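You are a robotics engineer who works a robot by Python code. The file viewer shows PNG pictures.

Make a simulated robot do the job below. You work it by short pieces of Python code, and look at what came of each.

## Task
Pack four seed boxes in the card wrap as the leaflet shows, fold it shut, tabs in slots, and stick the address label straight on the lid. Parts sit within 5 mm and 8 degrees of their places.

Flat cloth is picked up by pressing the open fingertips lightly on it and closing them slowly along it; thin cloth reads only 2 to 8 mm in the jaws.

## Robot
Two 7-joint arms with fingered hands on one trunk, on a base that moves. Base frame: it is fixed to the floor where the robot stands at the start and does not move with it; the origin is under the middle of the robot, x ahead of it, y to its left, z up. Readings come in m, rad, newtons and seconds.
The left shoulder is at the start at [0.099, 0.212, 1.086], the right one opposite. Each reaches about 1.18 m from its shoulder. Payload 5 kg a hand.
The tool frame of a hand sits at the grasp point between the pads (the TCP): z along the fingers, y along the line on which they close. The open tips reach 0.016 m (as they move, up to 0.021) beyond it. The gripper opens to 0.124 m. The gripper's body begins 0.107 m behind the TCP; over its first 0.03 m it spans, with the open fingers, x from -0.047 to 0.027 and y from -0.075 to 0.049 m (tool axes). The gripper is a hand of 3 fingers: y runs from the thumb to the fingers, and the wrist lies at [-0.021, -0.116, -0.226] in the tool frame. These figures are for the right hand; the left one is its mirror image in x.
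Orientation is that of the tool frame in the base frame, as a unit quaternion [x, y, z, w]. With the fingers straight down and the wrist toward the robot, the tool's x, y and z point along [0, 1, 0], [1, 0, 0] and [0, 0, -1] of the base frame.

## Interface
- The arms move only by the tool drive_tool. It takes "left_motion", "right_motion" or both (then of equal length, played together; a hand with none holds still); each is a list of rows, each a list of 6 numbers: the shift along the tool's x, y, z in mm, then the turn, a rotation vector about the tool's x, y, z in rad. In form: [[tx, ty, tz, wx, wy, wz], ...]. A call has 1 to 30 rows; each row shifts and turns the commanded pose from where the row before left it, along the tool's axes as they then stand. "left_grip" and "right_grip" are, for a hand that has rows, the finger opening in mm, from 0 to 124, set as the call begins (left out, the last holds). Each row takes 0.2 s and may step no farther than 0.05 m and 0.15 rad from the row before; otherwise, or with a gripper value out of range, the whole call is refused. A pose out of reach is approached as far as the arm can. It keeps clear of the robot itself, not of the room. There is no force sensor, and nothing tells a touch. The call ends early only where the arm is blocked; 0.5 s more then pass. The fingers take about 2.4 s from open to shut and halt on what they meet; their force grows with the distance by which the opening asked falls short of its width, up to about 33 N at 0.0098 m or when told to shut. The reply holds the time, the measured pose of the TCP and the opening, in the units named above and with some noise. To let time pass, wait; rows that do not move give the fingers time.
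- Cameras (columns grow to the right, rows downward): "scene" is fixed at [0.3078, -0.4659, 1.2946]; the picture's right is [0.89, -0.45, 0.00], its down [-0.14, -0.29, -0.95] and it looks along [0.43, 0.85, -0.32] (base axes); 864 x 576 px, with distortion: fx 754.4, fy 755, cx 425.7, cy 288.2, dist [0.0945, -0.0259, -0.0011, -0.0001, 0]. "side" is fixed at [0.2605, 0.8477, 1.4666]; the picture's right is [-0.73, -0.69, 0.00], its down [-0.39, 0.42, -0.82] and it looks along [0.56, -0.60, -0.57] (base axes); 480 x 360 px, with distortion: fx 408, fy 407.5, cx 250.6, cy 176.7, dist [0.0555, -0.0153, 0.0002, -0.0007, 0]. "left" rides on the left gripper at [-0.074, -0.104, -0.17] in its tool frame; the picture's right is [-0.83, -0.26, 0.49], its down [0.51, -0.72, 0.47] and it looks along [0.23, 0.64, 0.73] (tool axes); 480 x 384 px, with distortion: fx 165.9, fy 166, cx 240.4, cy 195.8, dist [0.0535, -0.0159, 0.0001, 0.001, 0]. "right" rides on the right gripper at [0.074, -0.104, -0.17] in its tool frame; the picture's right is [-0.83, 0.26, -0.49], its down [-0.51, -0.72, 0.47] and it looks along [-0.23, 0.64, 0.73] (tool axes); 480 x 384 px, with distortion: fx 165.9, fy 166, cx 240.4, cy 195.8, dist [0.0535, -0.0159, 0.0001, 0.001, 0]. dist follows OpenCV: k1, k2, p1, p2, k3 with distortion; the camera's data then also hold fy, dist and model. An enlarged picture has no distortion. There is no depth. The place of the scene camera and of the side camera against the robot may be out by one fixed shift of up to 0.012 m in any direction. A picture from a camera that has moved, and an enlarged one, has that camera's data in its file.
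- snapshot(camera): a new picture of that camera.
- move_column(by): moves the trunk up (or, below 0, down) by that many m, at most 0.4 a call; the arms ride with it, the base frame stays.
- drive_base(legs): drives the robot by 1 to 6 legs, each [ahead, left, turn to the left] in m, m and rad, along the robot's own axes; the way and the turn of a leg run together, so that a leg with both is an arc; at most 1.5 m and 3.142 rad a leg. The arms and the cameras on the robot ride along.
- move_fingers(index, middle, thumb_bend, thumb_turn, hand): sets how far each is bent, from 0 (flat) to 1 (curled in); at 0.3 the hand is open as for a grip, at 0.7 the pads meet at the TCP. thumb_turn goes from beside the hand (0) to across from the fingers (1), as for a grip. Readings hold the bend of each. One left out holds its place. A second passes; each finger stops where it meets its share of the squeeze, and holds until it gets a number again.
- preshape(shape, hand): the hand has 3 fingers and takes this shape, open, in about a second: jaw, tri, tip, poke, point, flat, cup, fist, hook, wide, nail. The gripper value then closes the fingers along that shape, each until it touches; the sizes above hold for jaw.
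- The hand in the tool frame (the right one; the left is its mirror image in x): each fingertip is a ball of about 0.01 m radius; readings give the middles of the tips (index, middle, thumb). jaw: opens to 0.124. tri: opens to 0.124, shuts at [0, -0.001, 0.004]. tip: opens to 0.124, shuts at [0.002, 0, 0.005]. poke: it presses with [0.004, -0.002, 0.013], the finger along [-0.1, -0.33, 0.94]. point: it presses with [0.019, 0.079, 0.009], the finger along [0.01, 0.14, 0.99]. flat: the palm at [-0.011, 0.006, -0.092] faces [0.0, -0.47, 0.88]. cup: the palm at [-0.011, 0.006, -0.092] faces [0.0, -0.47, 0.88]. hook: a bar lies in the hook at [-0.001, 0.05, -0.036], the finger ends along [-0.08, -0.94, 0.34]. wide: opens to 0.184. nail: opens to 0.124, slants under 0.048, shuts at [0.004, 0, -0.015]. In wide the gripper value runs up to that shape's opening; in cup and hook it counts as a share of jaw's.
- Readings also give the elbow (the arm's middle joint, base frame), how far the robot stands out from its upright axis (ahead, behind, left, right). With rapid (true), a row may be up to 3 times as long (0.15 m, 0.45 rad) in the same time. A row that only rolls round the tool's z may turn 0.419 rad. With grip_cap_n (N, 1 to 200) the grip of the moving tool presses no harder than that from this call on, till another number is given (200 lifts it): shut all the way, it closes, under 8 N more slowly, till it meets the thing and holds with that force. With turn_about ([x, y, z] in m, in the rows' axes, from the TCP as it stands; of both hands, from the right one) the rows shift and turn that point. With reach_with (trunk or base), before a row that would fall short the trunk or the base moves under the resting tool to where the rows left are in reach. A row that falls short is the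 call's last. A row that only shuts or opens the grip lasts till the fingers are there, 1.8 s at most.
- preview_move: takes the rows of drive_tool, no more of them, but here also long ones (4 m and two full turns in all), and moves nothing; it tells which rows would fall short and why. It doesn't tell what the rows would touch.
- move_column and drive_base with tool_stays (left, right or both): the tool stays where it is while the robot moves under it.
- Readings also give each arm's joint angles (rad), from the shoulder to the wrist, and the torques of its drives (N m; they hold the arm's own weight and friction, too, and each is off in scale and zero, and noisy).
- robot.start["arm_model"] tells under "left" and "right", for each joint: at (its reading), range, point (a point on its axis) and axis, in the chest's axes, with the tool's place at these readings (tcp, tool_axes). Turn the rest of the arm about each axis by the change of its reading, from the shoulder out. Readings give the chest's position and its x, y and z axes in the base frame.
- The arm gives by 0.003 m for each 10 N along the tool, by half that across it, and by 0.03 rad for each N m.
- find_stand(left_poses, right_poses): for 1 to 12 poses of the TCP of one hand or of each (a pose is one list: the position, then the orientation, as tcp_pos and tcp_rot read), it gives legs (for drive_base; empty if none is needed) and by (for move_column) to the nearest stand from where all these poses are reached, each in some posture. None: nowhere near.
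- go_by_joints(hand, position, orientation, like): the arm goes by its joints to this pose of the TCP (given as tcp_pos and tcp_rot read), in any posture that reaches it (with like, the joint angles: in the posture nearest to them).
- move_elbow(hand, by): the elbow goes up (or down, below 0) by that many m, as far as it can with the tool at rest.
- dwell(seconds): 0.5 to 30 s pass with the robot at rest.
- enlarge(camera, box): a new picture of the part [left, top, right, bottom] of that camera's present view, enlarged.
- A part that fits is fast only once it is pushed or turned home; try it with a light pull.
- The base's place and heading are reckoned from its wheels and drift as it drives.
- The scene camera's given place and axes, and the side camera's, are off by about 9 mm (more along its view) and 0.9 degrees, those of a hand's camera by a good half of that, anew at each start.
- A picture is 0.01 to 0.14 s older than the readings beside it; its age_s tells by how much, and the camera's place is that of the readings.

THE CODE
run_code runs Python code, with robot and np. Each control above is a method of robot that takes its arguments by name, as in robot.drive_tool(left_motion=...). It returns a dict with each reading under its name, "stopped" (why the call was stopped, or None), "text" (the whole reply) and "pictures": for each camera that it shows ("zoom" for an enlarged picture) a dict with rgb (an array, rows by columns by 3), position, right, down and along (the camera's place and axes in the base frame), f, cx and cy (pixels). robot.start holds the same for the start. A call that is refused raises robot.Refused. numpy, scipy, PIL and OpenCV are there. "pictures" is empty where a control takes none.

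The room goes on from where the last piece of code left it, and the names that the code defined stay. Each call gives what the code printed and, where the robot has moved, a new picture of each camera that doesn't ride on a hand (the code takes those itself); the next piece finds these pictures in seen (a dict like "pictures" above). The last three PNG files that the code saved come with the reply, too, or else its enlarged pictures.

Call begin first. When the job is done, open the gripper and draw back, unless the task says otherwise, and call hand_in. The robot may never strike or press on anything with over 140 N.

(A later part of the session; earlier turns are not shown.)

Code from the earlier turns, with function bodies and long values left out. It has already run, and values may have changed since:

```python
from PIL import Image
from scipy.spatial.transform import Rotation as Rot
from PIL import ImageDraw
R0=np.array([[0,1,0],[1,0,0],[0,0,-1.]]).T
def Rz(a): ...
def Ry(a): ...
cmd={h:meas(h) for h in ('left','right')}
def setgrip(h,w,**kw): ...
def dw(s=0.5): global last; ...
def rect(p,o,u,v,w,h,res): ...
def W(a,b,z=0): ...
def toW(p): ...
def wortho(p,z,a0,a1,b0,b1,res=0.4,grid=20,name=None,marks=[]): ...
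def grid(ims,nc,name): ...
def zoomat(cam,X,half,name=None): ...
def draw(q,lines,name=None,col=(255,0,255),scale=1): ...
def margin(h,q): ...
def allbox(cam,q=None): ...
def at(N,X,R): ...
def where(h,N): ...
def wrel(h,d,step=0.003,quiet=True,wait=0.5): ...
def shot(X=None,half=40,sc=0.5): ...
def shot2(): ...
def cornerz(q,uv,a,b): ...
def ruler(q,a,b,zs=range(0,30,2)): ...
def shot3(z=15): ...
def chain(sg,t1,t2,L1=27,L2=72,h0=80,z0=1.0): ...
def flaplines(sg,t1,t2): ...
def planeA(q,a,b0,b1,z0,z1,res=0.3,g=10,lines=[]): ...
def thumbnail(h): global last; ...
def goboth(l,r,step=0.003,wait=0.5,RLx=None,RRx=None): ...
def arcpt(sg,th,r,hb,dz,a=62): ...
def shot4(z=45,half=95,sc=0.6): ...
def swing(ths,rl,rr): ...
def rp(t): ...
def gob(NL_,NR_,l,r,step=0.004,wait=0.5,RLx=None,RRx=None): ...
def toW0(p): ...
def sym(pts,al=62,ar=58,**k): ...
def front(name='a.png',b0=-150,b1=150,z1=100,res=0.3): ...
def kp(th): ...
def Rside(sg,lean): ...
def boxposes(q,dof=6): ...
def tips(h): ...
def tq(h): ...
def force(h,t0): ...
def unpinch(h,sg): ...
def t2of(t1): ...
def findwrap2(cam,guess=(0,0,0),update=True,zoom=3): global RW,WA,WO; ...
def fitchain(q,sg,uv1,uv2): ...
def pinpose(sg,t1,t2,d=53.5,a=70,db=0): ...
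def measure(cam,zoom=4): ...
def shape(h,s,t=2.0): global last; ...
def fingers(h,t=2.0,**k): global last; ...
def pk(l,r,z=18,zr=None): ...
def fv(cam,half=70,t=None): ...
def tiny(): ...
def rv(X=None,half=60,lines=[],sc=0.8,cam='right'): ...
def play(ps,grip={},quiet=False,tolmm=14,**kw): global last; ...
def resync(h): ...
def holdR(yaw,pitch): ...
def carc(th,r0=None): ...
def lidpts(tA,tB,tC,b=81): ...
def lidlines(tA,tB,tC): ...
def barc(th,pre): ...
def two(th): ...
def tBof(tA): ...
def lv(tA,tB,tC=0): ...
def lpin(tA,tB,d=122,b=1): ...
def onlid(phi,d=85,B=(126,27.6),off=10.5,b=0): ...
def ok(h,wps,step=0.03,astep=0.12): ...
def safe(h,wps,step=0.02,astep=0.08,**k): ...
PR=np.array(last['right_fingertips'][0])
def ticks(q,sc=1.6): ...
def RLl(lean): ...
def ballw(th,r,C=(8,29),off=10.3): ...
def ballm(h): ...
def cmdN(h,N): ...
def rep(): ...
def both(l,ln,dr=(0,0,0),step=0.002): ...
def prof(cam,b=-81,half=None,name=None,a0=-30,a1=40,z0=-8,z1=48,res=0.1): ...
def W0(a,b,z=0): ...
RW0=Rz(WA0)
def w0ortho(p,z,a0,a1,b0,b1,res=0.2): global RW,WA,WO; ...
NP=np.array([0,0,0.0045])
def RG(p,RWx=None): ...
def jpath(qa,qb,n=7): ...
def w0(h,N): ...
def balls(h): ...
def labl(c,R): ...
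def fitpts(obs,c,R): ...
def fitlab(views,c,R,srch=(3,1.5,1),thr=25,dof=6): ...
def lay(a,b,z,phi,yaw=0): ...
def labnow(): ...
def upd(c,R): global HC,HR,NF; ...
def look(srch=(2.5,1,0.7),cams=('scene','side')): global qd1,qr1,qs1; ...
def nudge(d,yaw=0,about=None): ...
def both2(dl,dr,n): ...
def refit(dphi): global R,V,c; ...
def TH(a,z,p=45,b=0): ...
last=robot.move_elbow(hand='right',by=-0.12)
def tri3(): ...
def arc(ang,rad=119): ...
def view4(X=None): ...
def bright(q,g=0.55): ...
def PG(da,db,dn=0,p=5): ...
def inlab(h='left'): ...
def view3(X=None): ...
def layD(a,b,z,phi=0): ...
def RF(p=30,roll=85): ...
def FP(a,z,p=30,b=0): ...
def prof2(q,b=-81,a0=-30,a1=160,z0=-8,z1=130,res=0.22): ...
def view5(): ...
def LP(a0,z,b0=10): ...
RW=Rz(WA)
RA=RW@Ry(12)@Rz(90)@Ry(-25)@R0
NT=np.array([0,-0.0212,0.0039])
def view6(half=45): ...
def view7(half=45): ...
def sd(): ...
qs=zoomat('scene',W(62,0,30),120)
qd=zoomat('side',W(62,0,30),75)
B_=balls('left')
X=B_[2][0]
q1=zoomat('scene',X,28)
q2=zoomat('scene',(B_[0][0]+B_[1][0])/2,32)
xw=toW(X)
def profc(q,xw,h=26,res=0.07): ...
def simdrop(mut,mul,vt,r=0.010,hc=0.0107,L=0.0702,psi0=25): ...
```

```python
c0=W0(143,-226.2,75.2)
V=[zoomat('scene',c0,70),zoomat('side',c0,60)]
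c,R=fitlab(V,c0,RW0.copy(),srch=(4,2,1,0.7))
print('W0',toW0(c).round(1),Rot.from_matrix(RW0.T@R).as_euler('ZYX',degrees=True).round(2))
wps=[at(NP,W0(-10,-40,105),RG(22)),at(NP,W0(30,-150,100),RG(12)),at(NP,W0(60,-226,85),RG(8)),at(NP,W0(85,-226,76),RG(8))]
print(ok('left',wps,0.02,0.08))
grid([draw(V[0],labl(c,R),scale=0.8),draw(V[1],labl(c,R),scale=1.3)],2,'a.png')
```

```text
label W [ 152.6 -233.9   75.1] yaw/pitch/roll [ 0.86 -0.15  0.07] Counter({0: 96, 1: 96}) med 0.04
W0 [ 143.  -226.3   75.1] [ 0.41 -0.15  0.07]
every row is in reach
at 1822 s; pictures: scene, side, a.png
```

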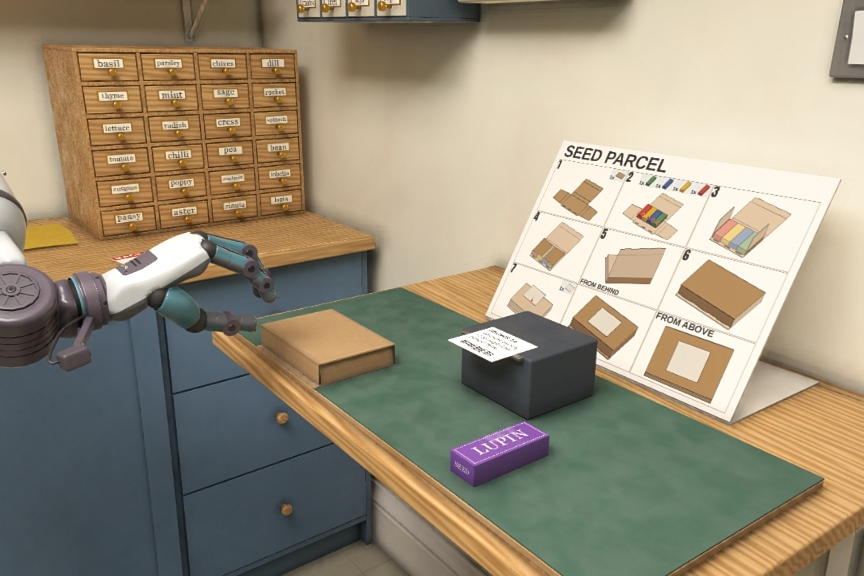

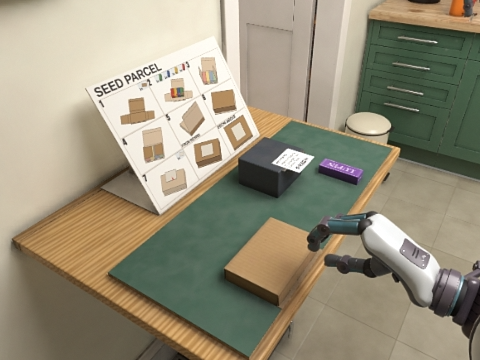

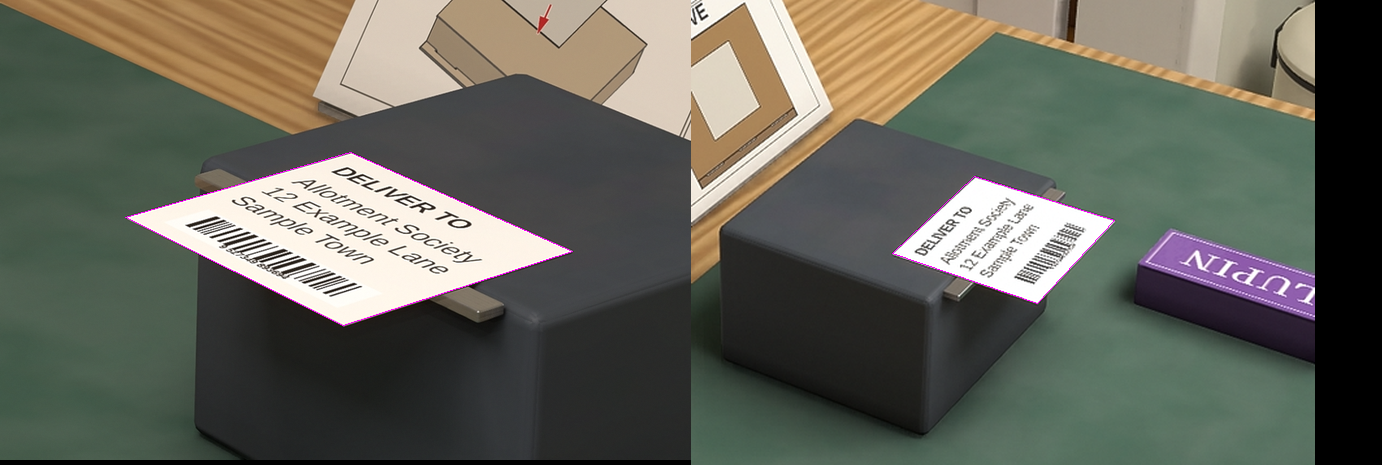

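```python
setgrip('left',37,quiet=True)
safe('left',wps,0.015,0.06,quiet=True);dw(0.5);resync('left');dw(0.5)
print(w0('left',NP),[toW0(b[0]).round(1) for b in balls('left')],last['left_gripper_width'],last['left_joint angles'])
grid([draw(zoomat('scene',W0(100,-226,70),90),[],scale=0.9),rv(W0(130,-226,75),70,[],1.4,'left')],2,'a.png')
```

```text
resync left [ 1.2  1.2 -1.4]
[  82.7 -226.7   77.4] [array([  87.3, -235. ,  105.3]), array([  87.3, -211. ,  105.3]), array([  77.2, -227.4,   49.2])] 0.0362 [0.663, 0.791, -0.96, 2.058, 1.665, 1.262, -1.328]
at 1829 s; pictures: scene, side, a.png
```

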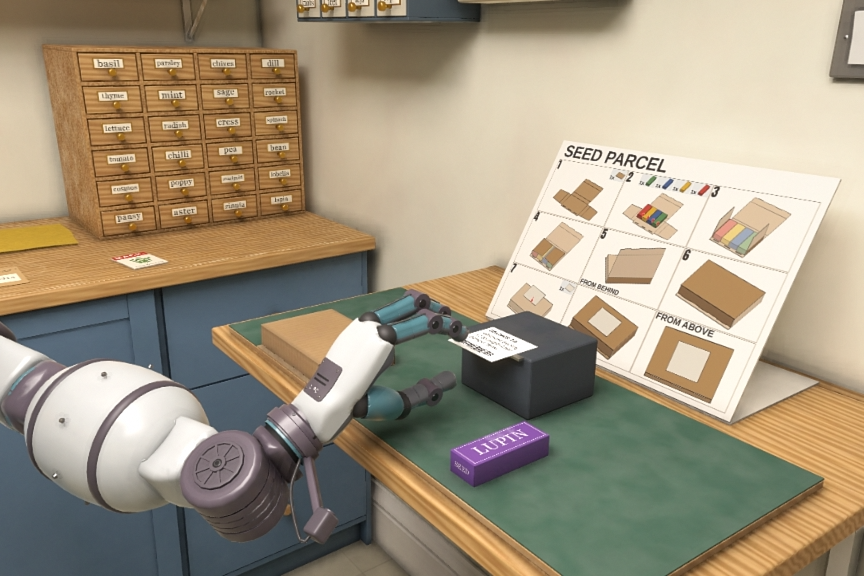

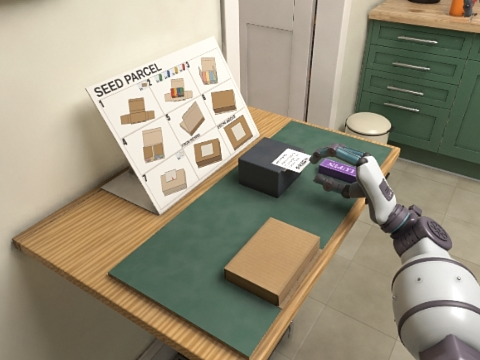

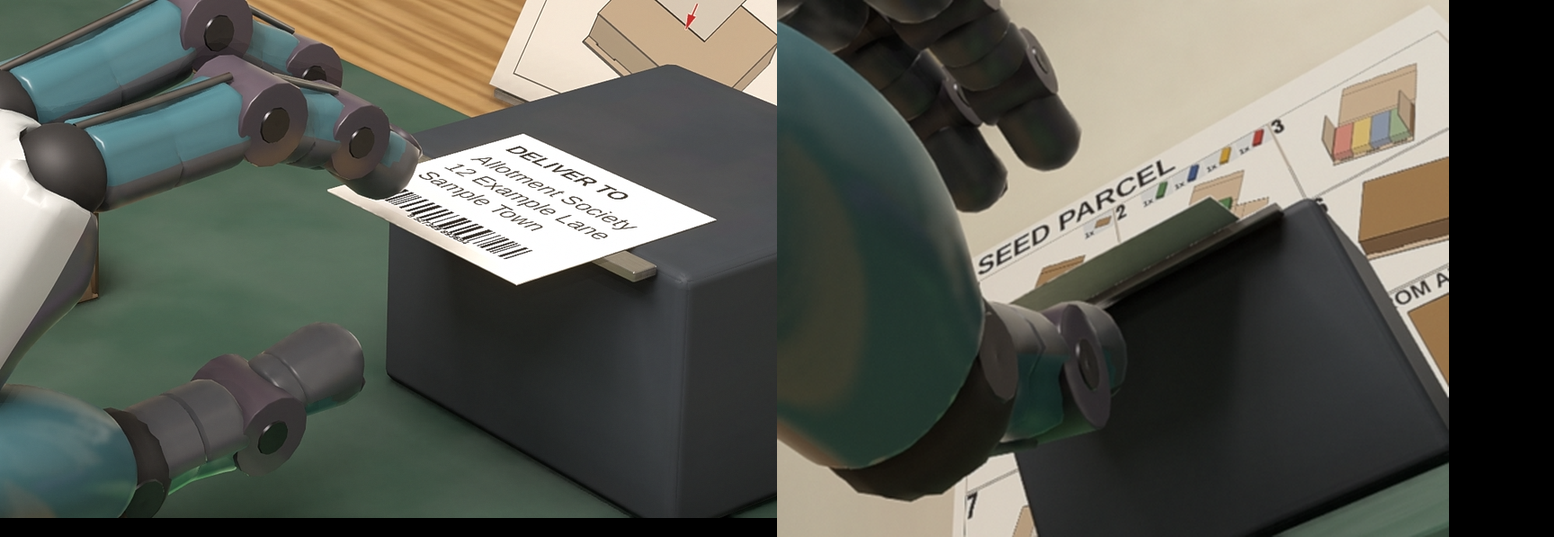

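```python
safe('left',[at(NP,W0(119,-226.3,75.3),RG(8))],0.006,0.05,quiet=True);dw(0.5)
setgrip('left',12,quiet=True,grip_cap_n=7);dw(0.7)
print(w0('left',NP),[toW0(b[0]).round(1) for b in balls('left')],last['left_gripper_width'])
grid([draw(zoomat('scene',W0(120,-226,75),55),[],scale=0.9),rv(W0(120,-226,75),45,[],1.4,'left')],2,'a.png')
```

```text
[ 120.5 -225.6   75.8] [array([ 123.1, -234.3,   90.4]), array([ 123.5, -209.9,   92. ]), array([ 117.4, -226. ,   59.2])] 0.0119
at 1833 s; pictures: scene, side, a.png
```

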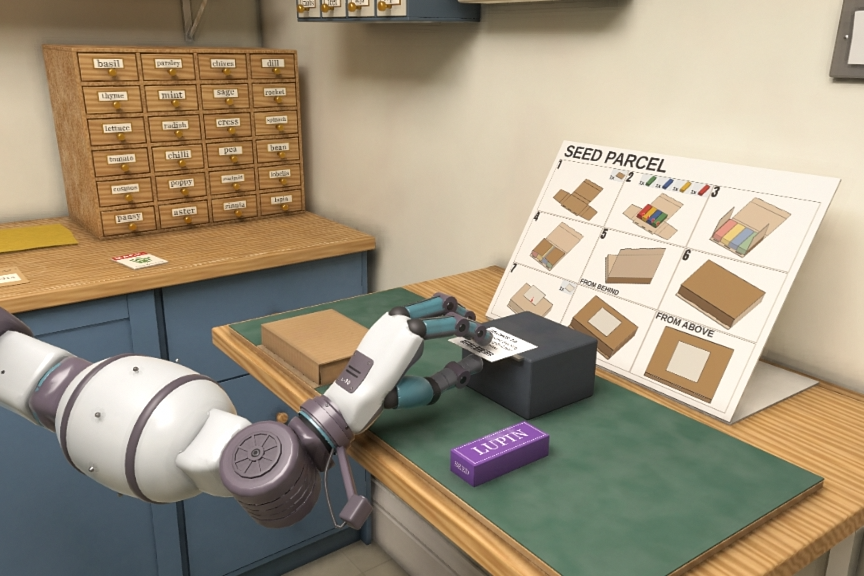

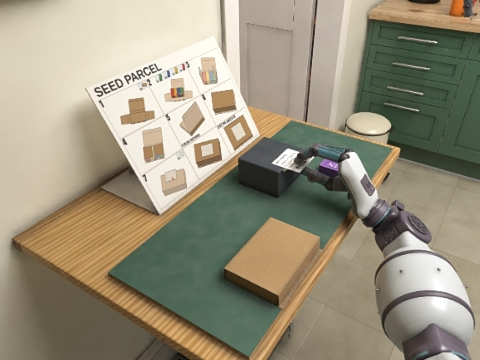

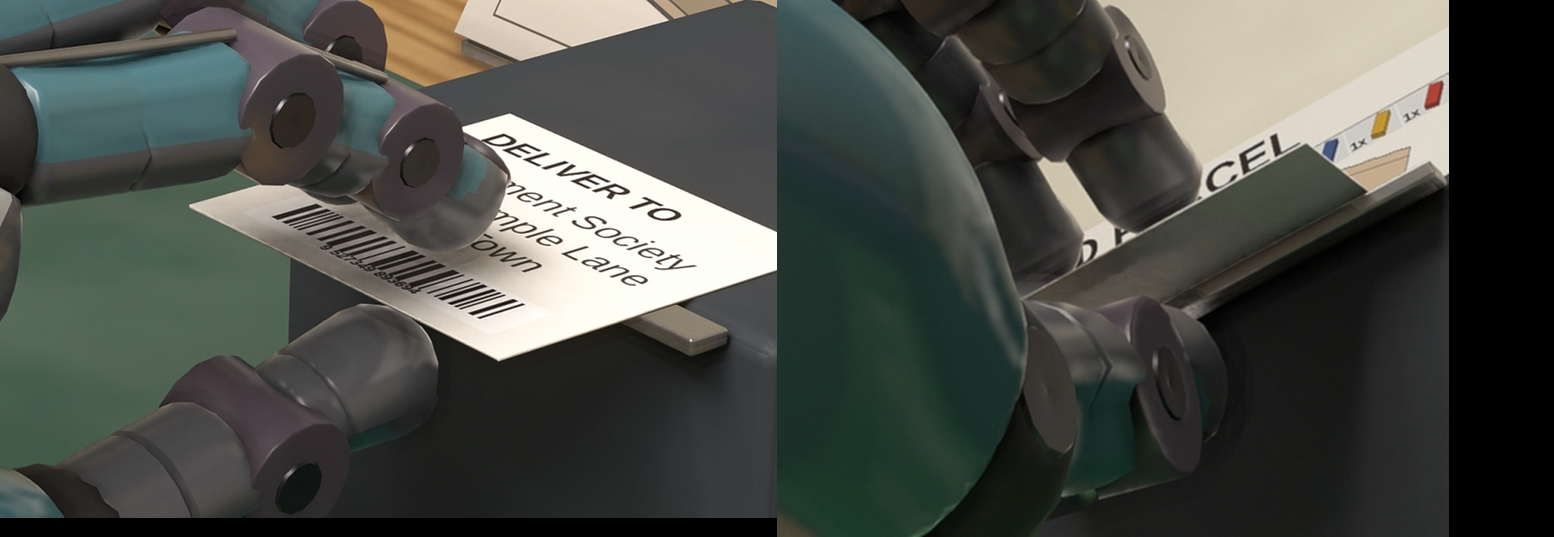

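```python
setgrip('left',0,quiet=True,grip_cap_n=7);dw(1.5)
print(w0('left',NP),[toW0(b[0]).round(1) for b in balls('left')],last['left_gripper_width'])
V=[zoomat('scene',c,70),zoomat('side',c,60)]
c,R=fitlab(V,c,R,srch=(4,2,1,0.7))
grid([draw(V[0],labl(c,R),scale=0.8),draw(V[1],labl(c,R),scale=1.3)],2,'a.png')
```

```text
[ 118.7 -226.    75.2] [array([ 121.2, -234.1,   81.6]), array([ 120.3, -211.3,   82.9]), array([ 116.8, -226. ,   65.2])] 0.0001
label W [ 152.6 -233.8   75. ] yaw/pitch/roll [ 1.33 -4.75 -0.02] Counter({1: 65, 0: 64}) med 0.04
at 1836 s; pictures: scene, side, a.png
```

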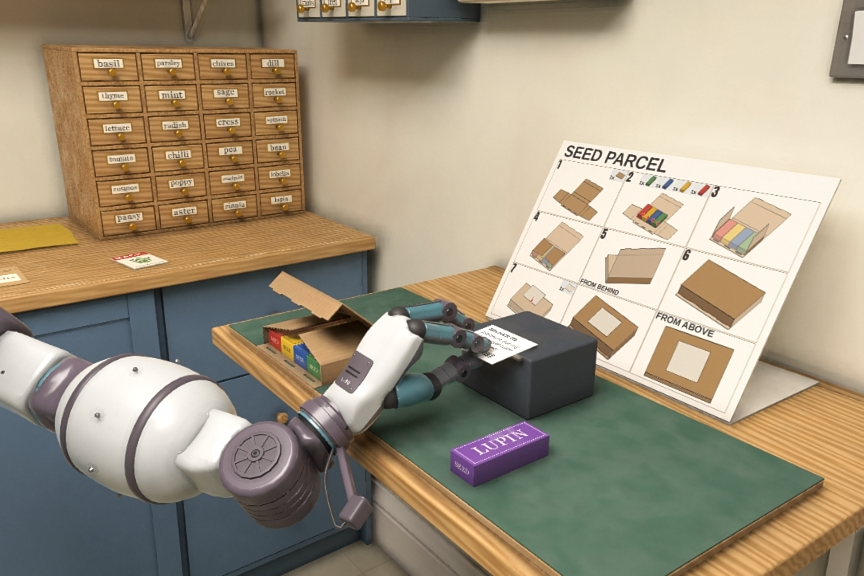

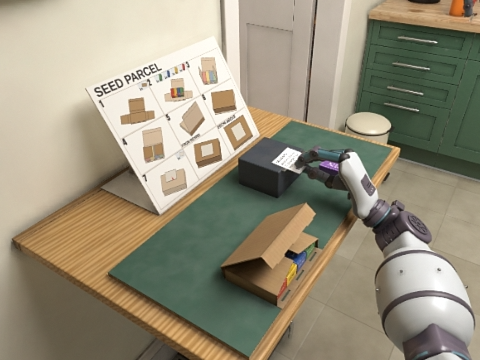

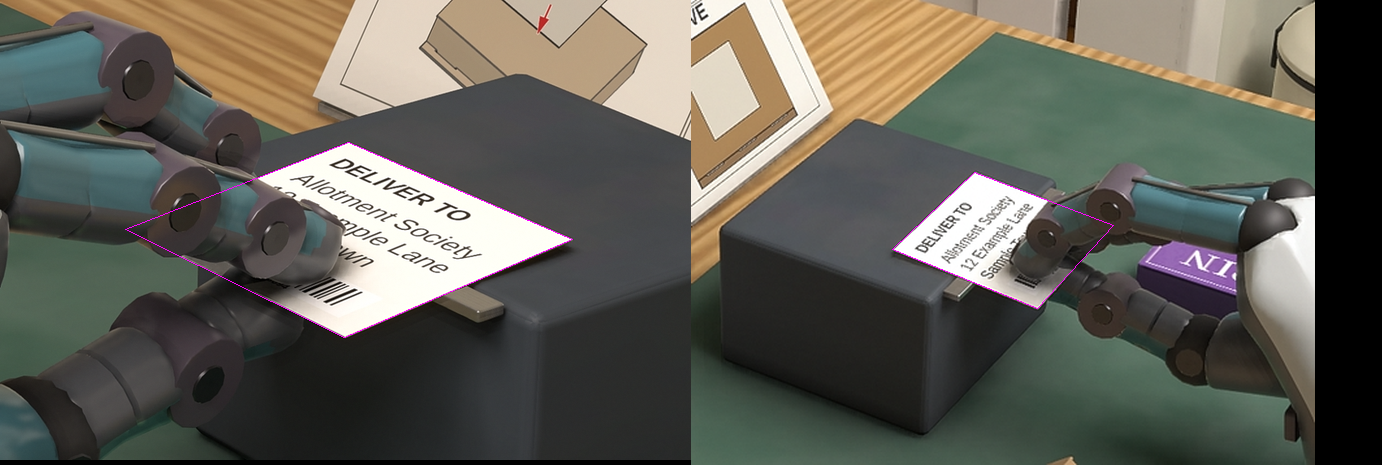

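```python
wrel('left',[0,0,1.6],step=0.001)
V=[zoomat('scene',c,70),zoomat('side',c,60)]
c,R=fitlab(V,c,R,srch=(4,2,1,0.7))
setgrip('left',37,quiet=True);dw(1)
safe('left',[at(NP,W0(80,-226.3,77),RG(8))],0.006,0.05,quiet=True);dw(0.5)
V=[zoomat('scene',c,70),zoomat('side',c,60)]
c,R=fitlab(V,c,R,srch=(4,2,1,0.7));print(toW0(c))
qd=zoomat('side',W(55,81,45),70)
grid([prof2(qd,81,z1=110),draw(V[1],labl(c,R),scale=1.3)],2,'a.png')
```

```text
label W [ 152.3 -233.7   75.1] yaw/pitch/roll [ 1.63 -0.15  0.05] Counter({1: 63, 0: 62}) med 0.04
label W [ 152.5 -233.7   75.1] yaw/pitch/roll [ 1.66 -0.14  0.04] Counter({1: 87, 0: 83}) med 0.04
[ 142.9555 -226.1011   75.1127]
at 1843 s; pictures: scene, side, a.png
```

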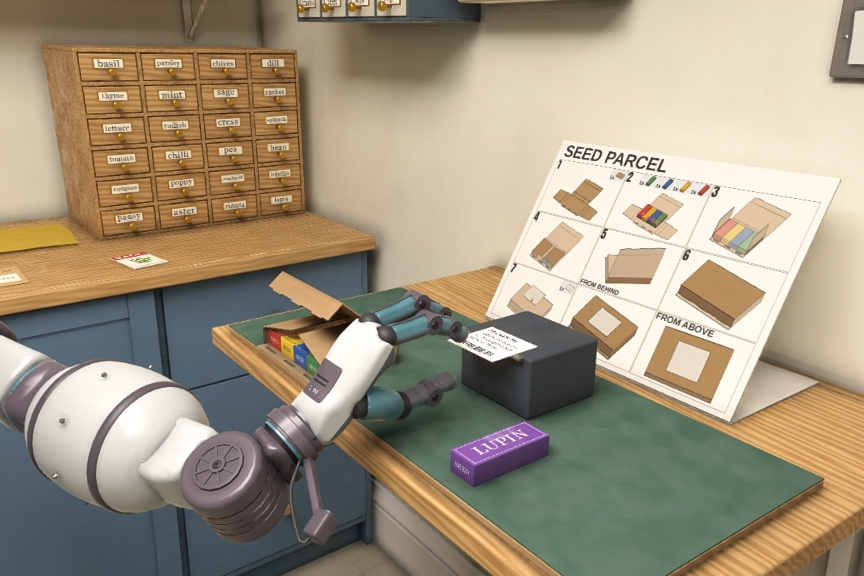

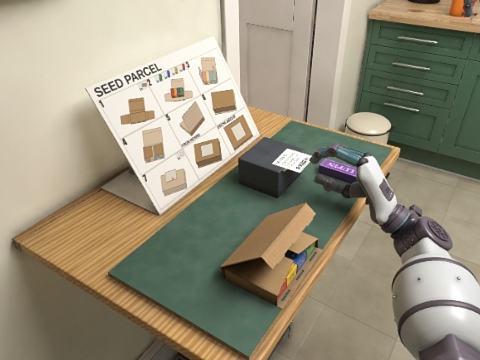

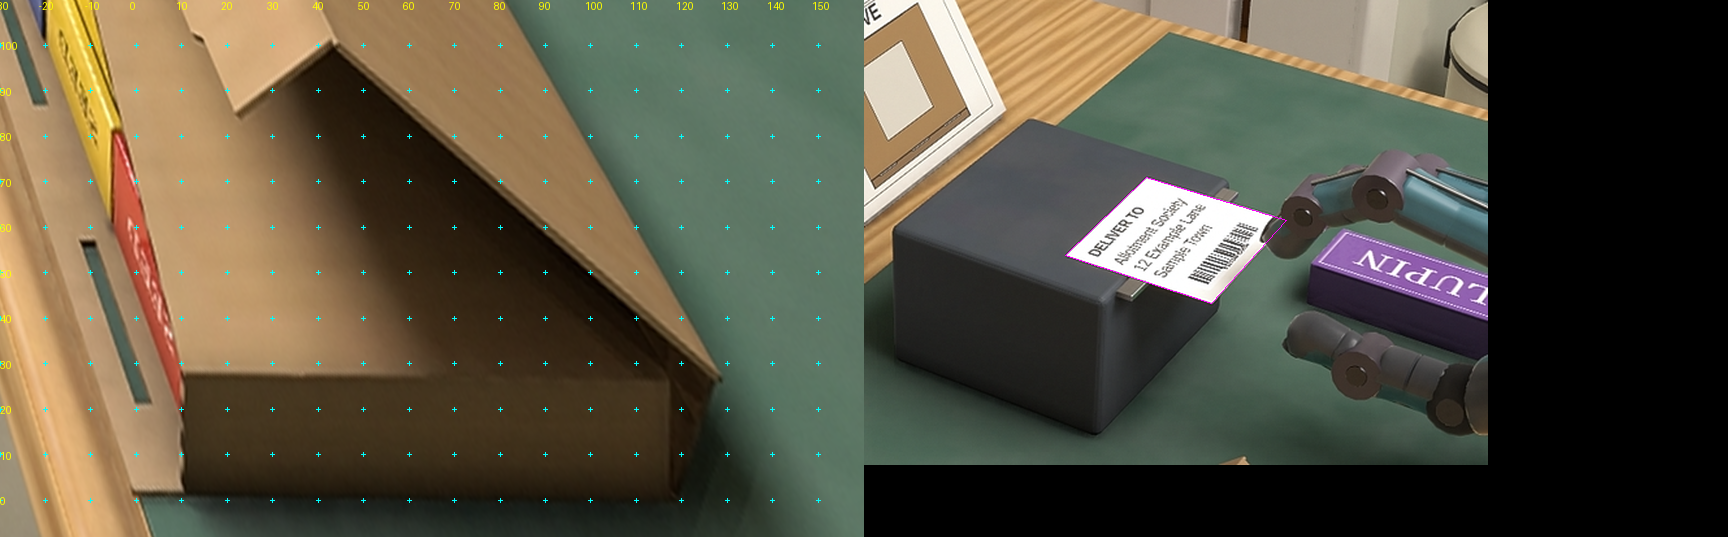

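```python
def NFg(w): return np.array([0,0.010+w/2000,0.0045])
def FG(a,z,p,w,b=0): return at(NFg(w),W(a,b,z),RG(p,RW))
setgrip('left',30,quiet=True,grip_cap_n=25)
safe('left',[at(NP,W0(50,-226,85),RG(8)),at(NP,W0(-10,-150,95),RG(14)),FG(-25,116,22,30,-40),FG(-20,116,22,30)],0.015,0.06,quiet=True);dw(0.5);resync('left')
safe('left',[FG(20,116,22,30)],0.008,0.06,quiet=True);dw(0.5)
def bl(): return [toW(b[0]).round(1) for b in balls('left')]
print(bl())
def v8():
    qs=zoomat('scene',W(60,-81,55),115); qd=zoomat('side',W(55,81,55),75)
    grid([prof2(qs,-81,a0=-20,a1=150,z1=135,res=0.24),prof2(qd,81,a0=-20,a1=150,z1=135,res=0.24)],2,'a.png')
v8()
```

```text
resync left [ 1.5  0.  -2. ]
[array([ 19.2,  -9.5, 115.1]), array([ 19. ,  13.6, 115.5]), array([-1.7, -2.5, 67.8])]
at 1851 s; pictures: scene, side, a.png
```

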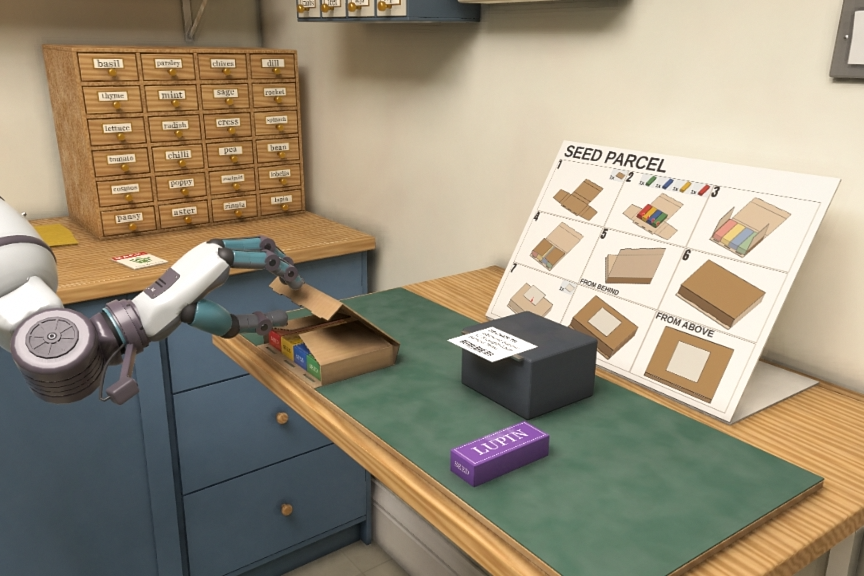

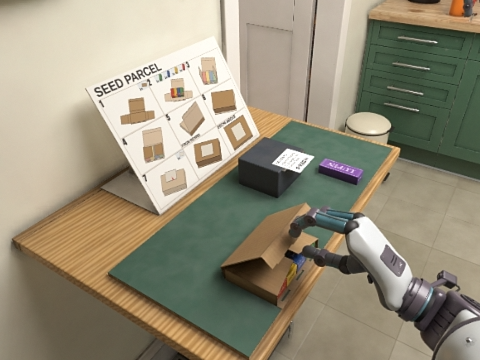

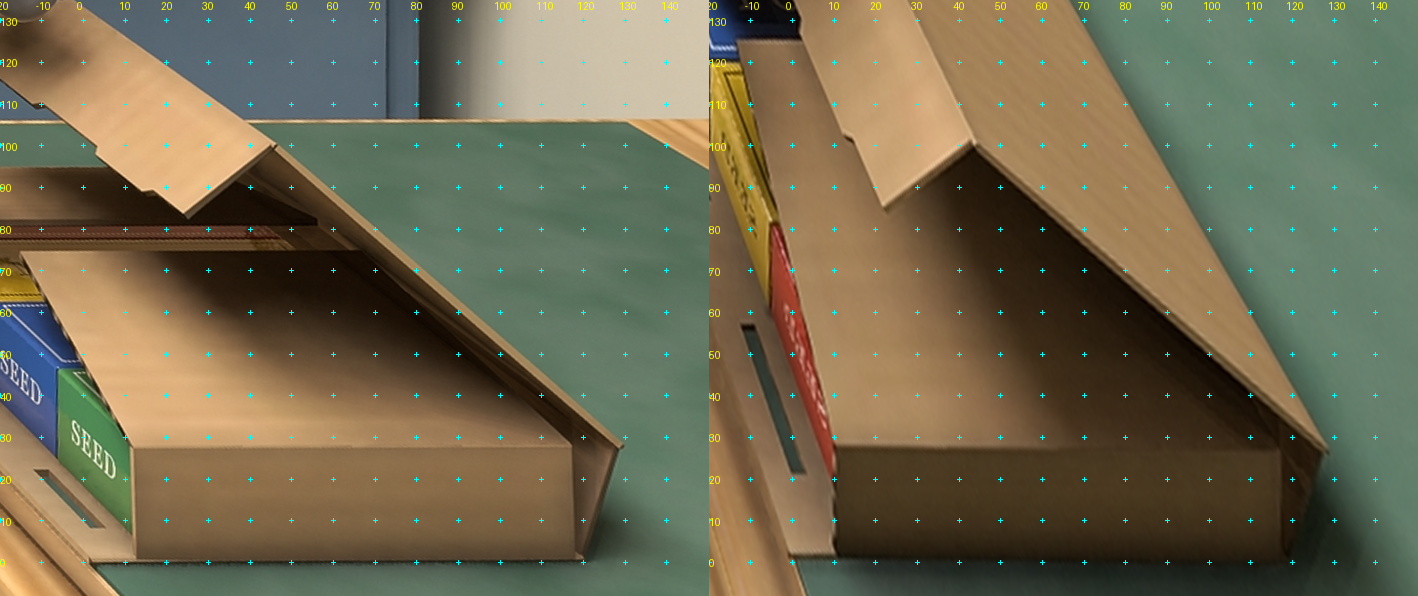

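```python
safe('left',[FG(48,117,22,30)],0.006,0.06,quiet=True)
setgrip('left',14,quiet=True);dw(0.6)
safe('left',[FG(49,111,26,14),FG(49,111,42,14)],0.003,0.04,quiet=True);dw(0.5)
print(bl());v8()
```

```text
[array([ 44.9,  -7.5, 106.7]), array([ 45.1,  16.6, 107.1]), array([24.8,  0.1, 86.5])]
at 1858 s; pictures: scene, side, a.png
```

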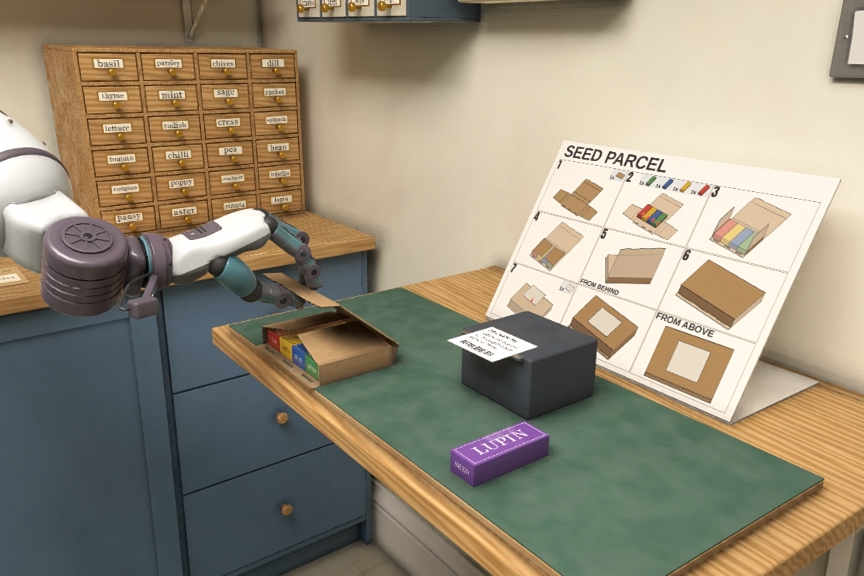

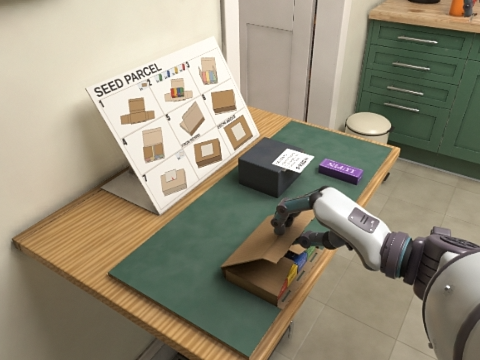

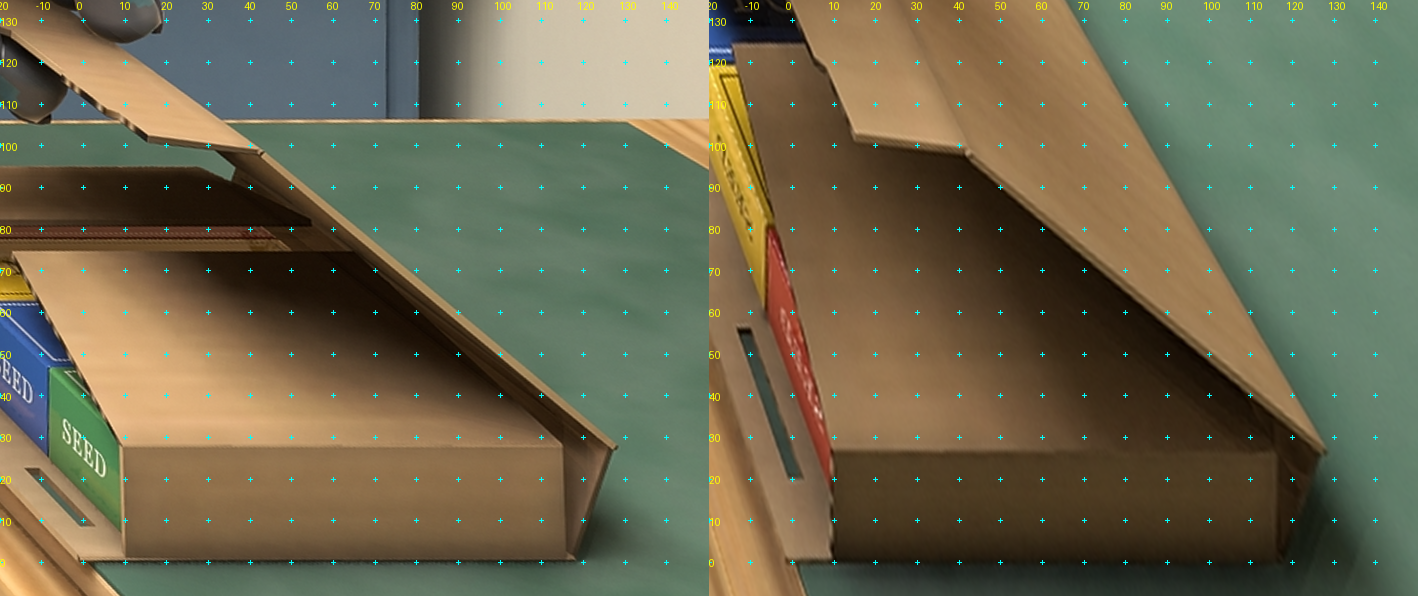

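```python
print(last['left_gripper_width'])
safe('left',[FG(48,114,26,14)],0.003,0.04,quiet=True)
setgrip('left',30,quiet=True);dw(1.5)
print(bl(),last['left_gripper_width']);v8()
```

```text
0.006
[array([ 51.5,  -6.7, 120.1]), array([ 51.8,  16.2, 119. ]), array([28. , -0.6, 75.8])] 0.0305
at 1862 s; pictures: scene, side, a.png
```

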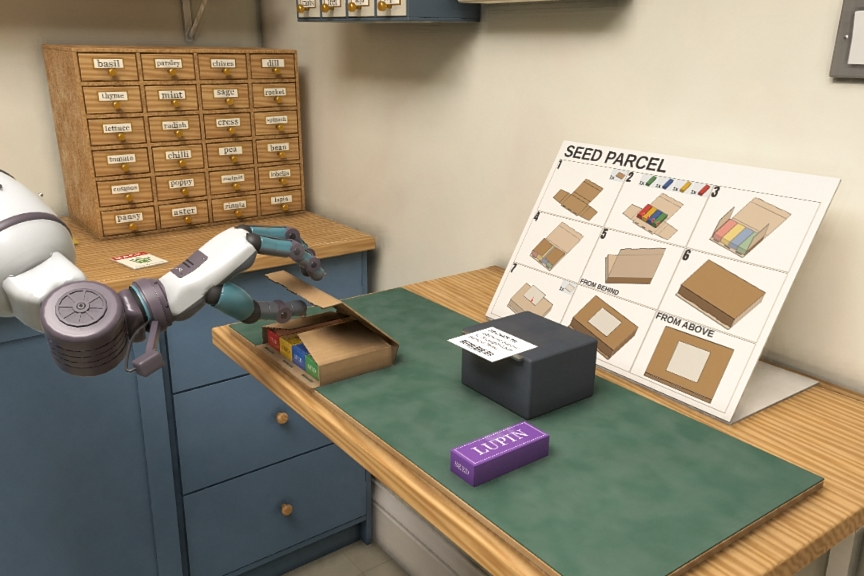

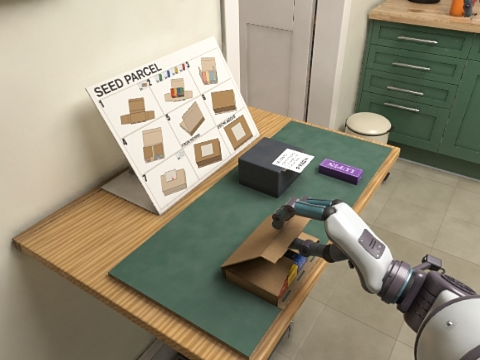

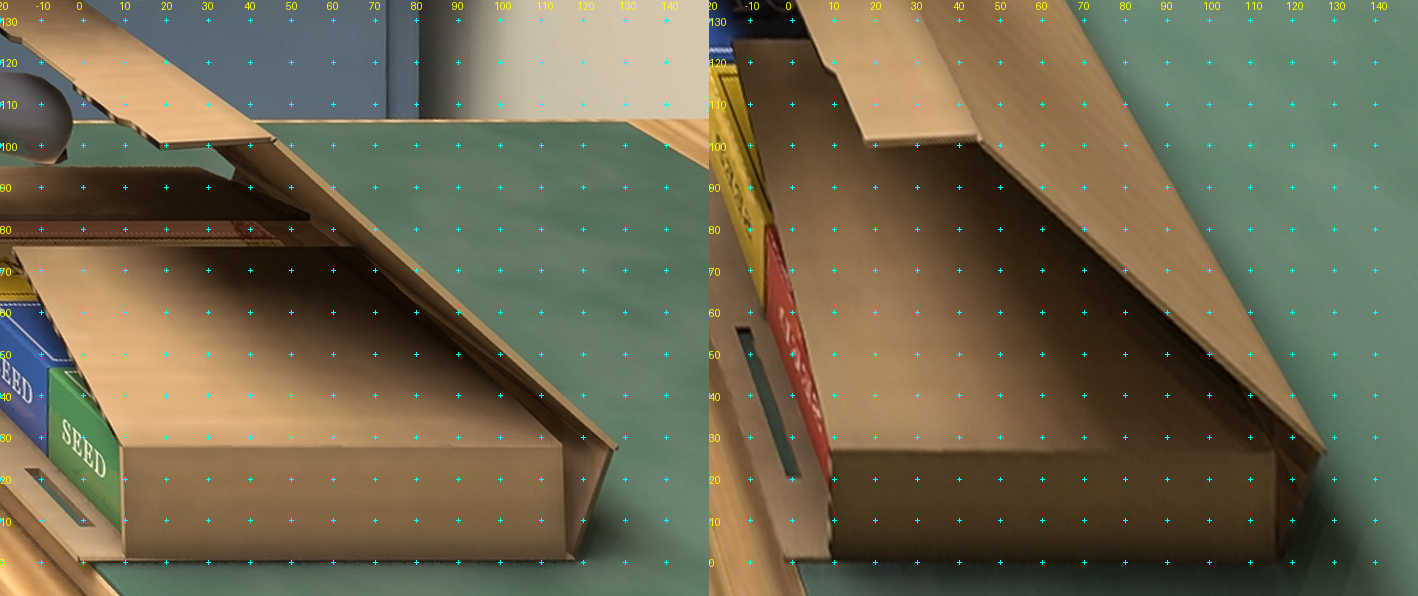

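```python
safe('left',[FG(16,120,26,30)],0.008,0.06,quiet=True)
setgrip('left',21,quiet=True)
safe('left',[TH(-8,100,26),TH(0,120,26),TH(41,119,26)],0.008,0.06,quiet=True);dw(0.5)
print(bl())
wp=[]
for th in (40,35,30,25,21):
    al=np.radians(69);B=np.array([117.7+28*np.cos(al),1.2+28*np.sin(al)]);C=B+111*np.array([-np.cos(np.radians(th)),np.sin(np.radians(th))])
    wp.append(TH(C[0]-1.5,C[1]+12.5,26+(40-th)*0.4));print(C.round(1))
safe('left',wp,0.004,0.04,quiet=True);dw(0.5);print(bl());v8()
```

```text
[array([ 58. ,  -7.6, 157.2]), array([ 58.1,  15.7, 157.7]), array([ 39.6,   0. , 121.1])]
[42.7 98.7]
[36.8 91. ]
[31.6 82.8]
[27.1 74.3]
[24.1 67.1]
[array([ 45.7,  -6.4, 114. ]), array([ 45.9,  16.9, 114.6]), array([21.6,  0.8, 79.9])]
at 1872 s; pictures: scene, side, a.png
```

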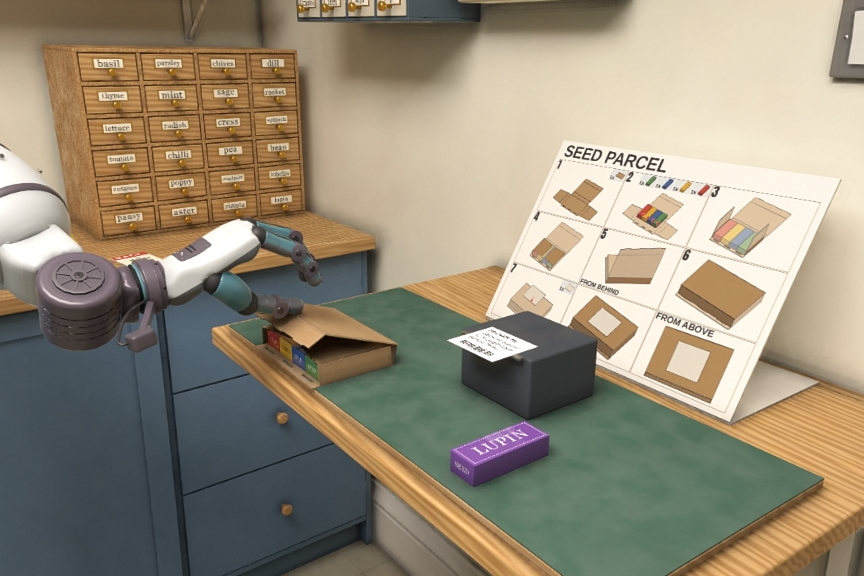

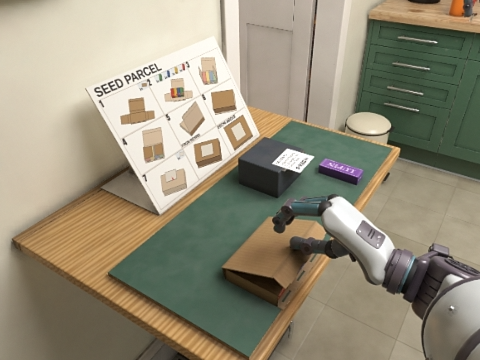

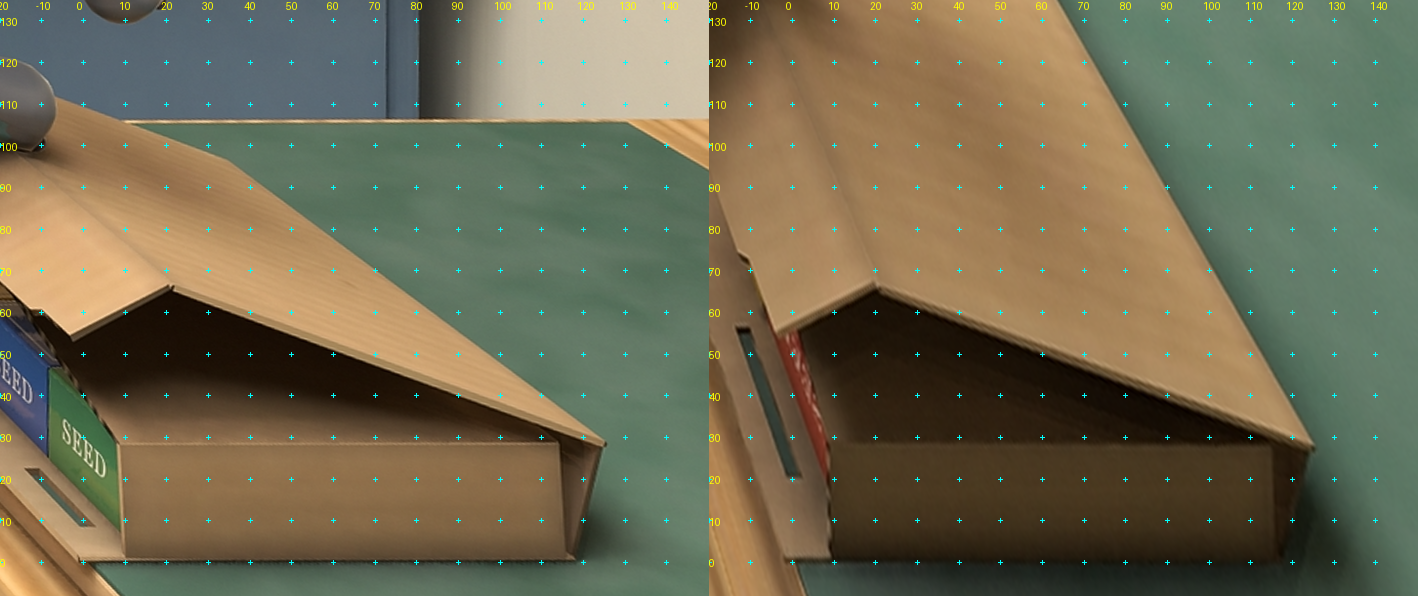

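```python
toP=[(np.array([0.66,-0.1,1.22]),Rz(30)@R0), at(PR,W(150,-130,220),RW@Rz(75)@Ry(-15)@R0), at(PR,W(160,-20,130),RA)]
safe('right',toP,0.03,0.1,quiet=True)
resync('right');dw(0.5)
safe('right',[at(PR,W(132,-10,70),RA),at(PR,W(126.5,-10,46),RA)],0.008,0.05,quiet=True);dw(0.6)
t0r=tq('right')
print(where('right',PR),bl())
def v9():
    qd=zoomat('side',W(65,81,35),70)
    grid([prof2(qd,81,a0=-20,a1=150,z0=-5,z1=90,res=0.2),rv(W(120,-30,28),45,[],1.25,'right')],2,'a.png')
for i in range(7):
    wrel('right',[0,0,-1.3],wait=0.5);f=force('right',t0r);print(where('right',PR),f)
    if f[2]>2.5: break
v9()
```

```text
resync right [0. 1. 1.]
[125.4 -12.8  44.9] [array([ 45.8,  -6.4, 114. ]), array([ 45.9,  16.9, 114.6]), array([23.1,  0.7, 80. ])]
[125.3 -12.5  44. ] [ 1.   1.5 -0.2]
[126.3 -13.   42.6] [0.3 1.1 0.3]
[124.8 -11.3  42.3] [-0.7 -0.1  0.1]
[124.7 -10.2  39.8] [ 0.5  0.4 -0.1]
[124.7 -10.4  39.3] [ 0.8 -0.   2.1]
[125.2 -10.   39.2] [1.  0.8 6.9]
at 1890 s; pictures: scene, side, a.png
```

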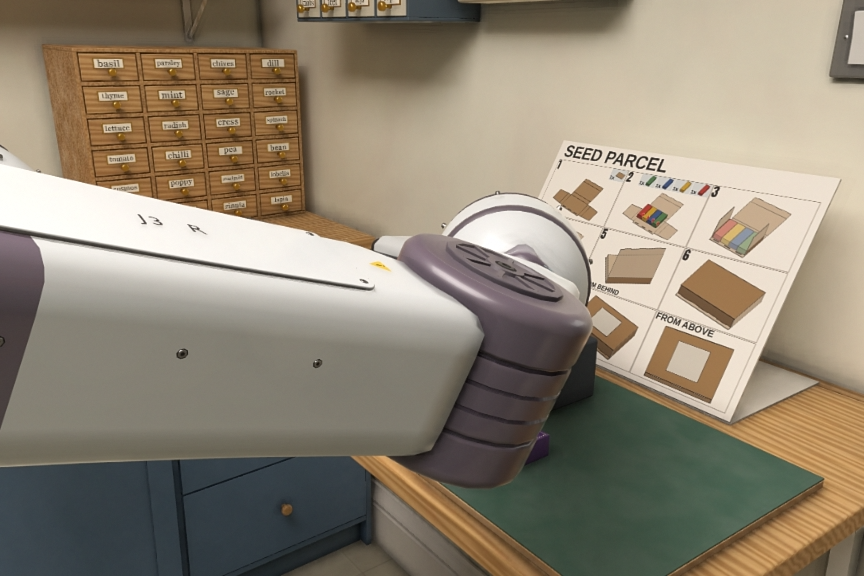

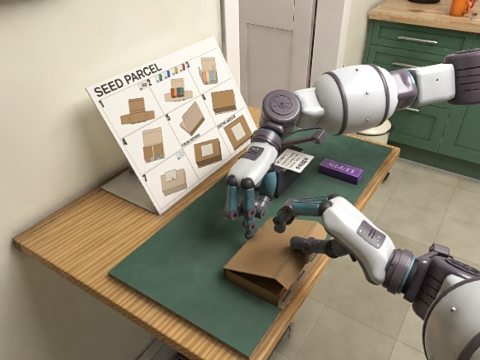

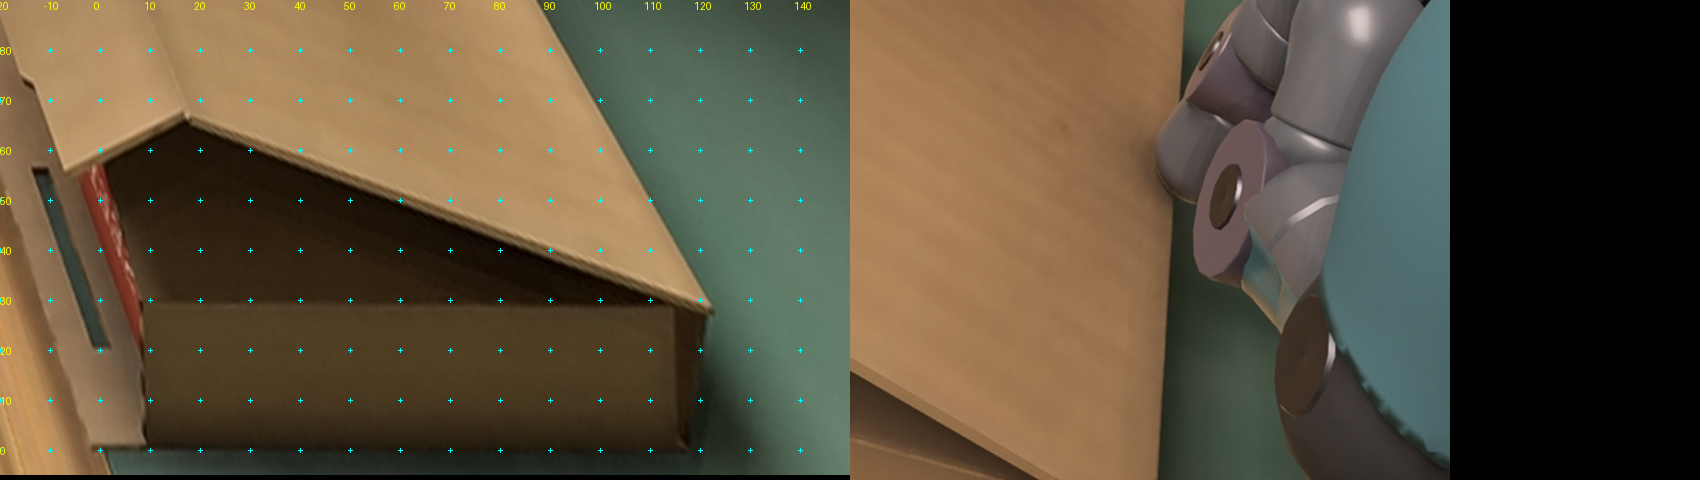

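```python
safe('left',[TH(17,72,36),TH(13.5,62.5,38)],0.003,0.04,quiet=True);dw(0.5)
print(where('right',PR),force('right',t0r),bl())
def b2(dl,dr,n):
    lp=(cmd['left'][0]+RW@np.array(dl,float)/1000,cmd['left'][1]);rp=(cmd['right'][0]+RW@np.array(dr,float)/1000,cmd['right'][1])
    ps={'left':[(cmd['left'][0]+(lp[0]-cmd['left'][0])*(i+1)/n,lp[1]) for i in range(n)],'right':[(cmd['right'][0]+(rp[0]-cmd['right'][0])*(i+1)/n,rp[1]) for i in range(n)]}
    play(ps,quiet=True);dw(0.6);print(where('left',NT),where('right',PR),force('right',t0r))
b2([3,0,0],[3,0,-0.3],4)
v9()
```

```text
[124.5 -10.3  39.9] [-0.1 -0.3  6.2] [array([37.7, -7.6, 95.2]), array([37.7, 15.7, 95.8]), array([12.3, -0.5, 63.1])]
[14.7  0.9 62.3] [129.3 -10.7  36. ] [0.6 0.4 0.3]
at 1895 s; pictures: scene, side, a.png
```

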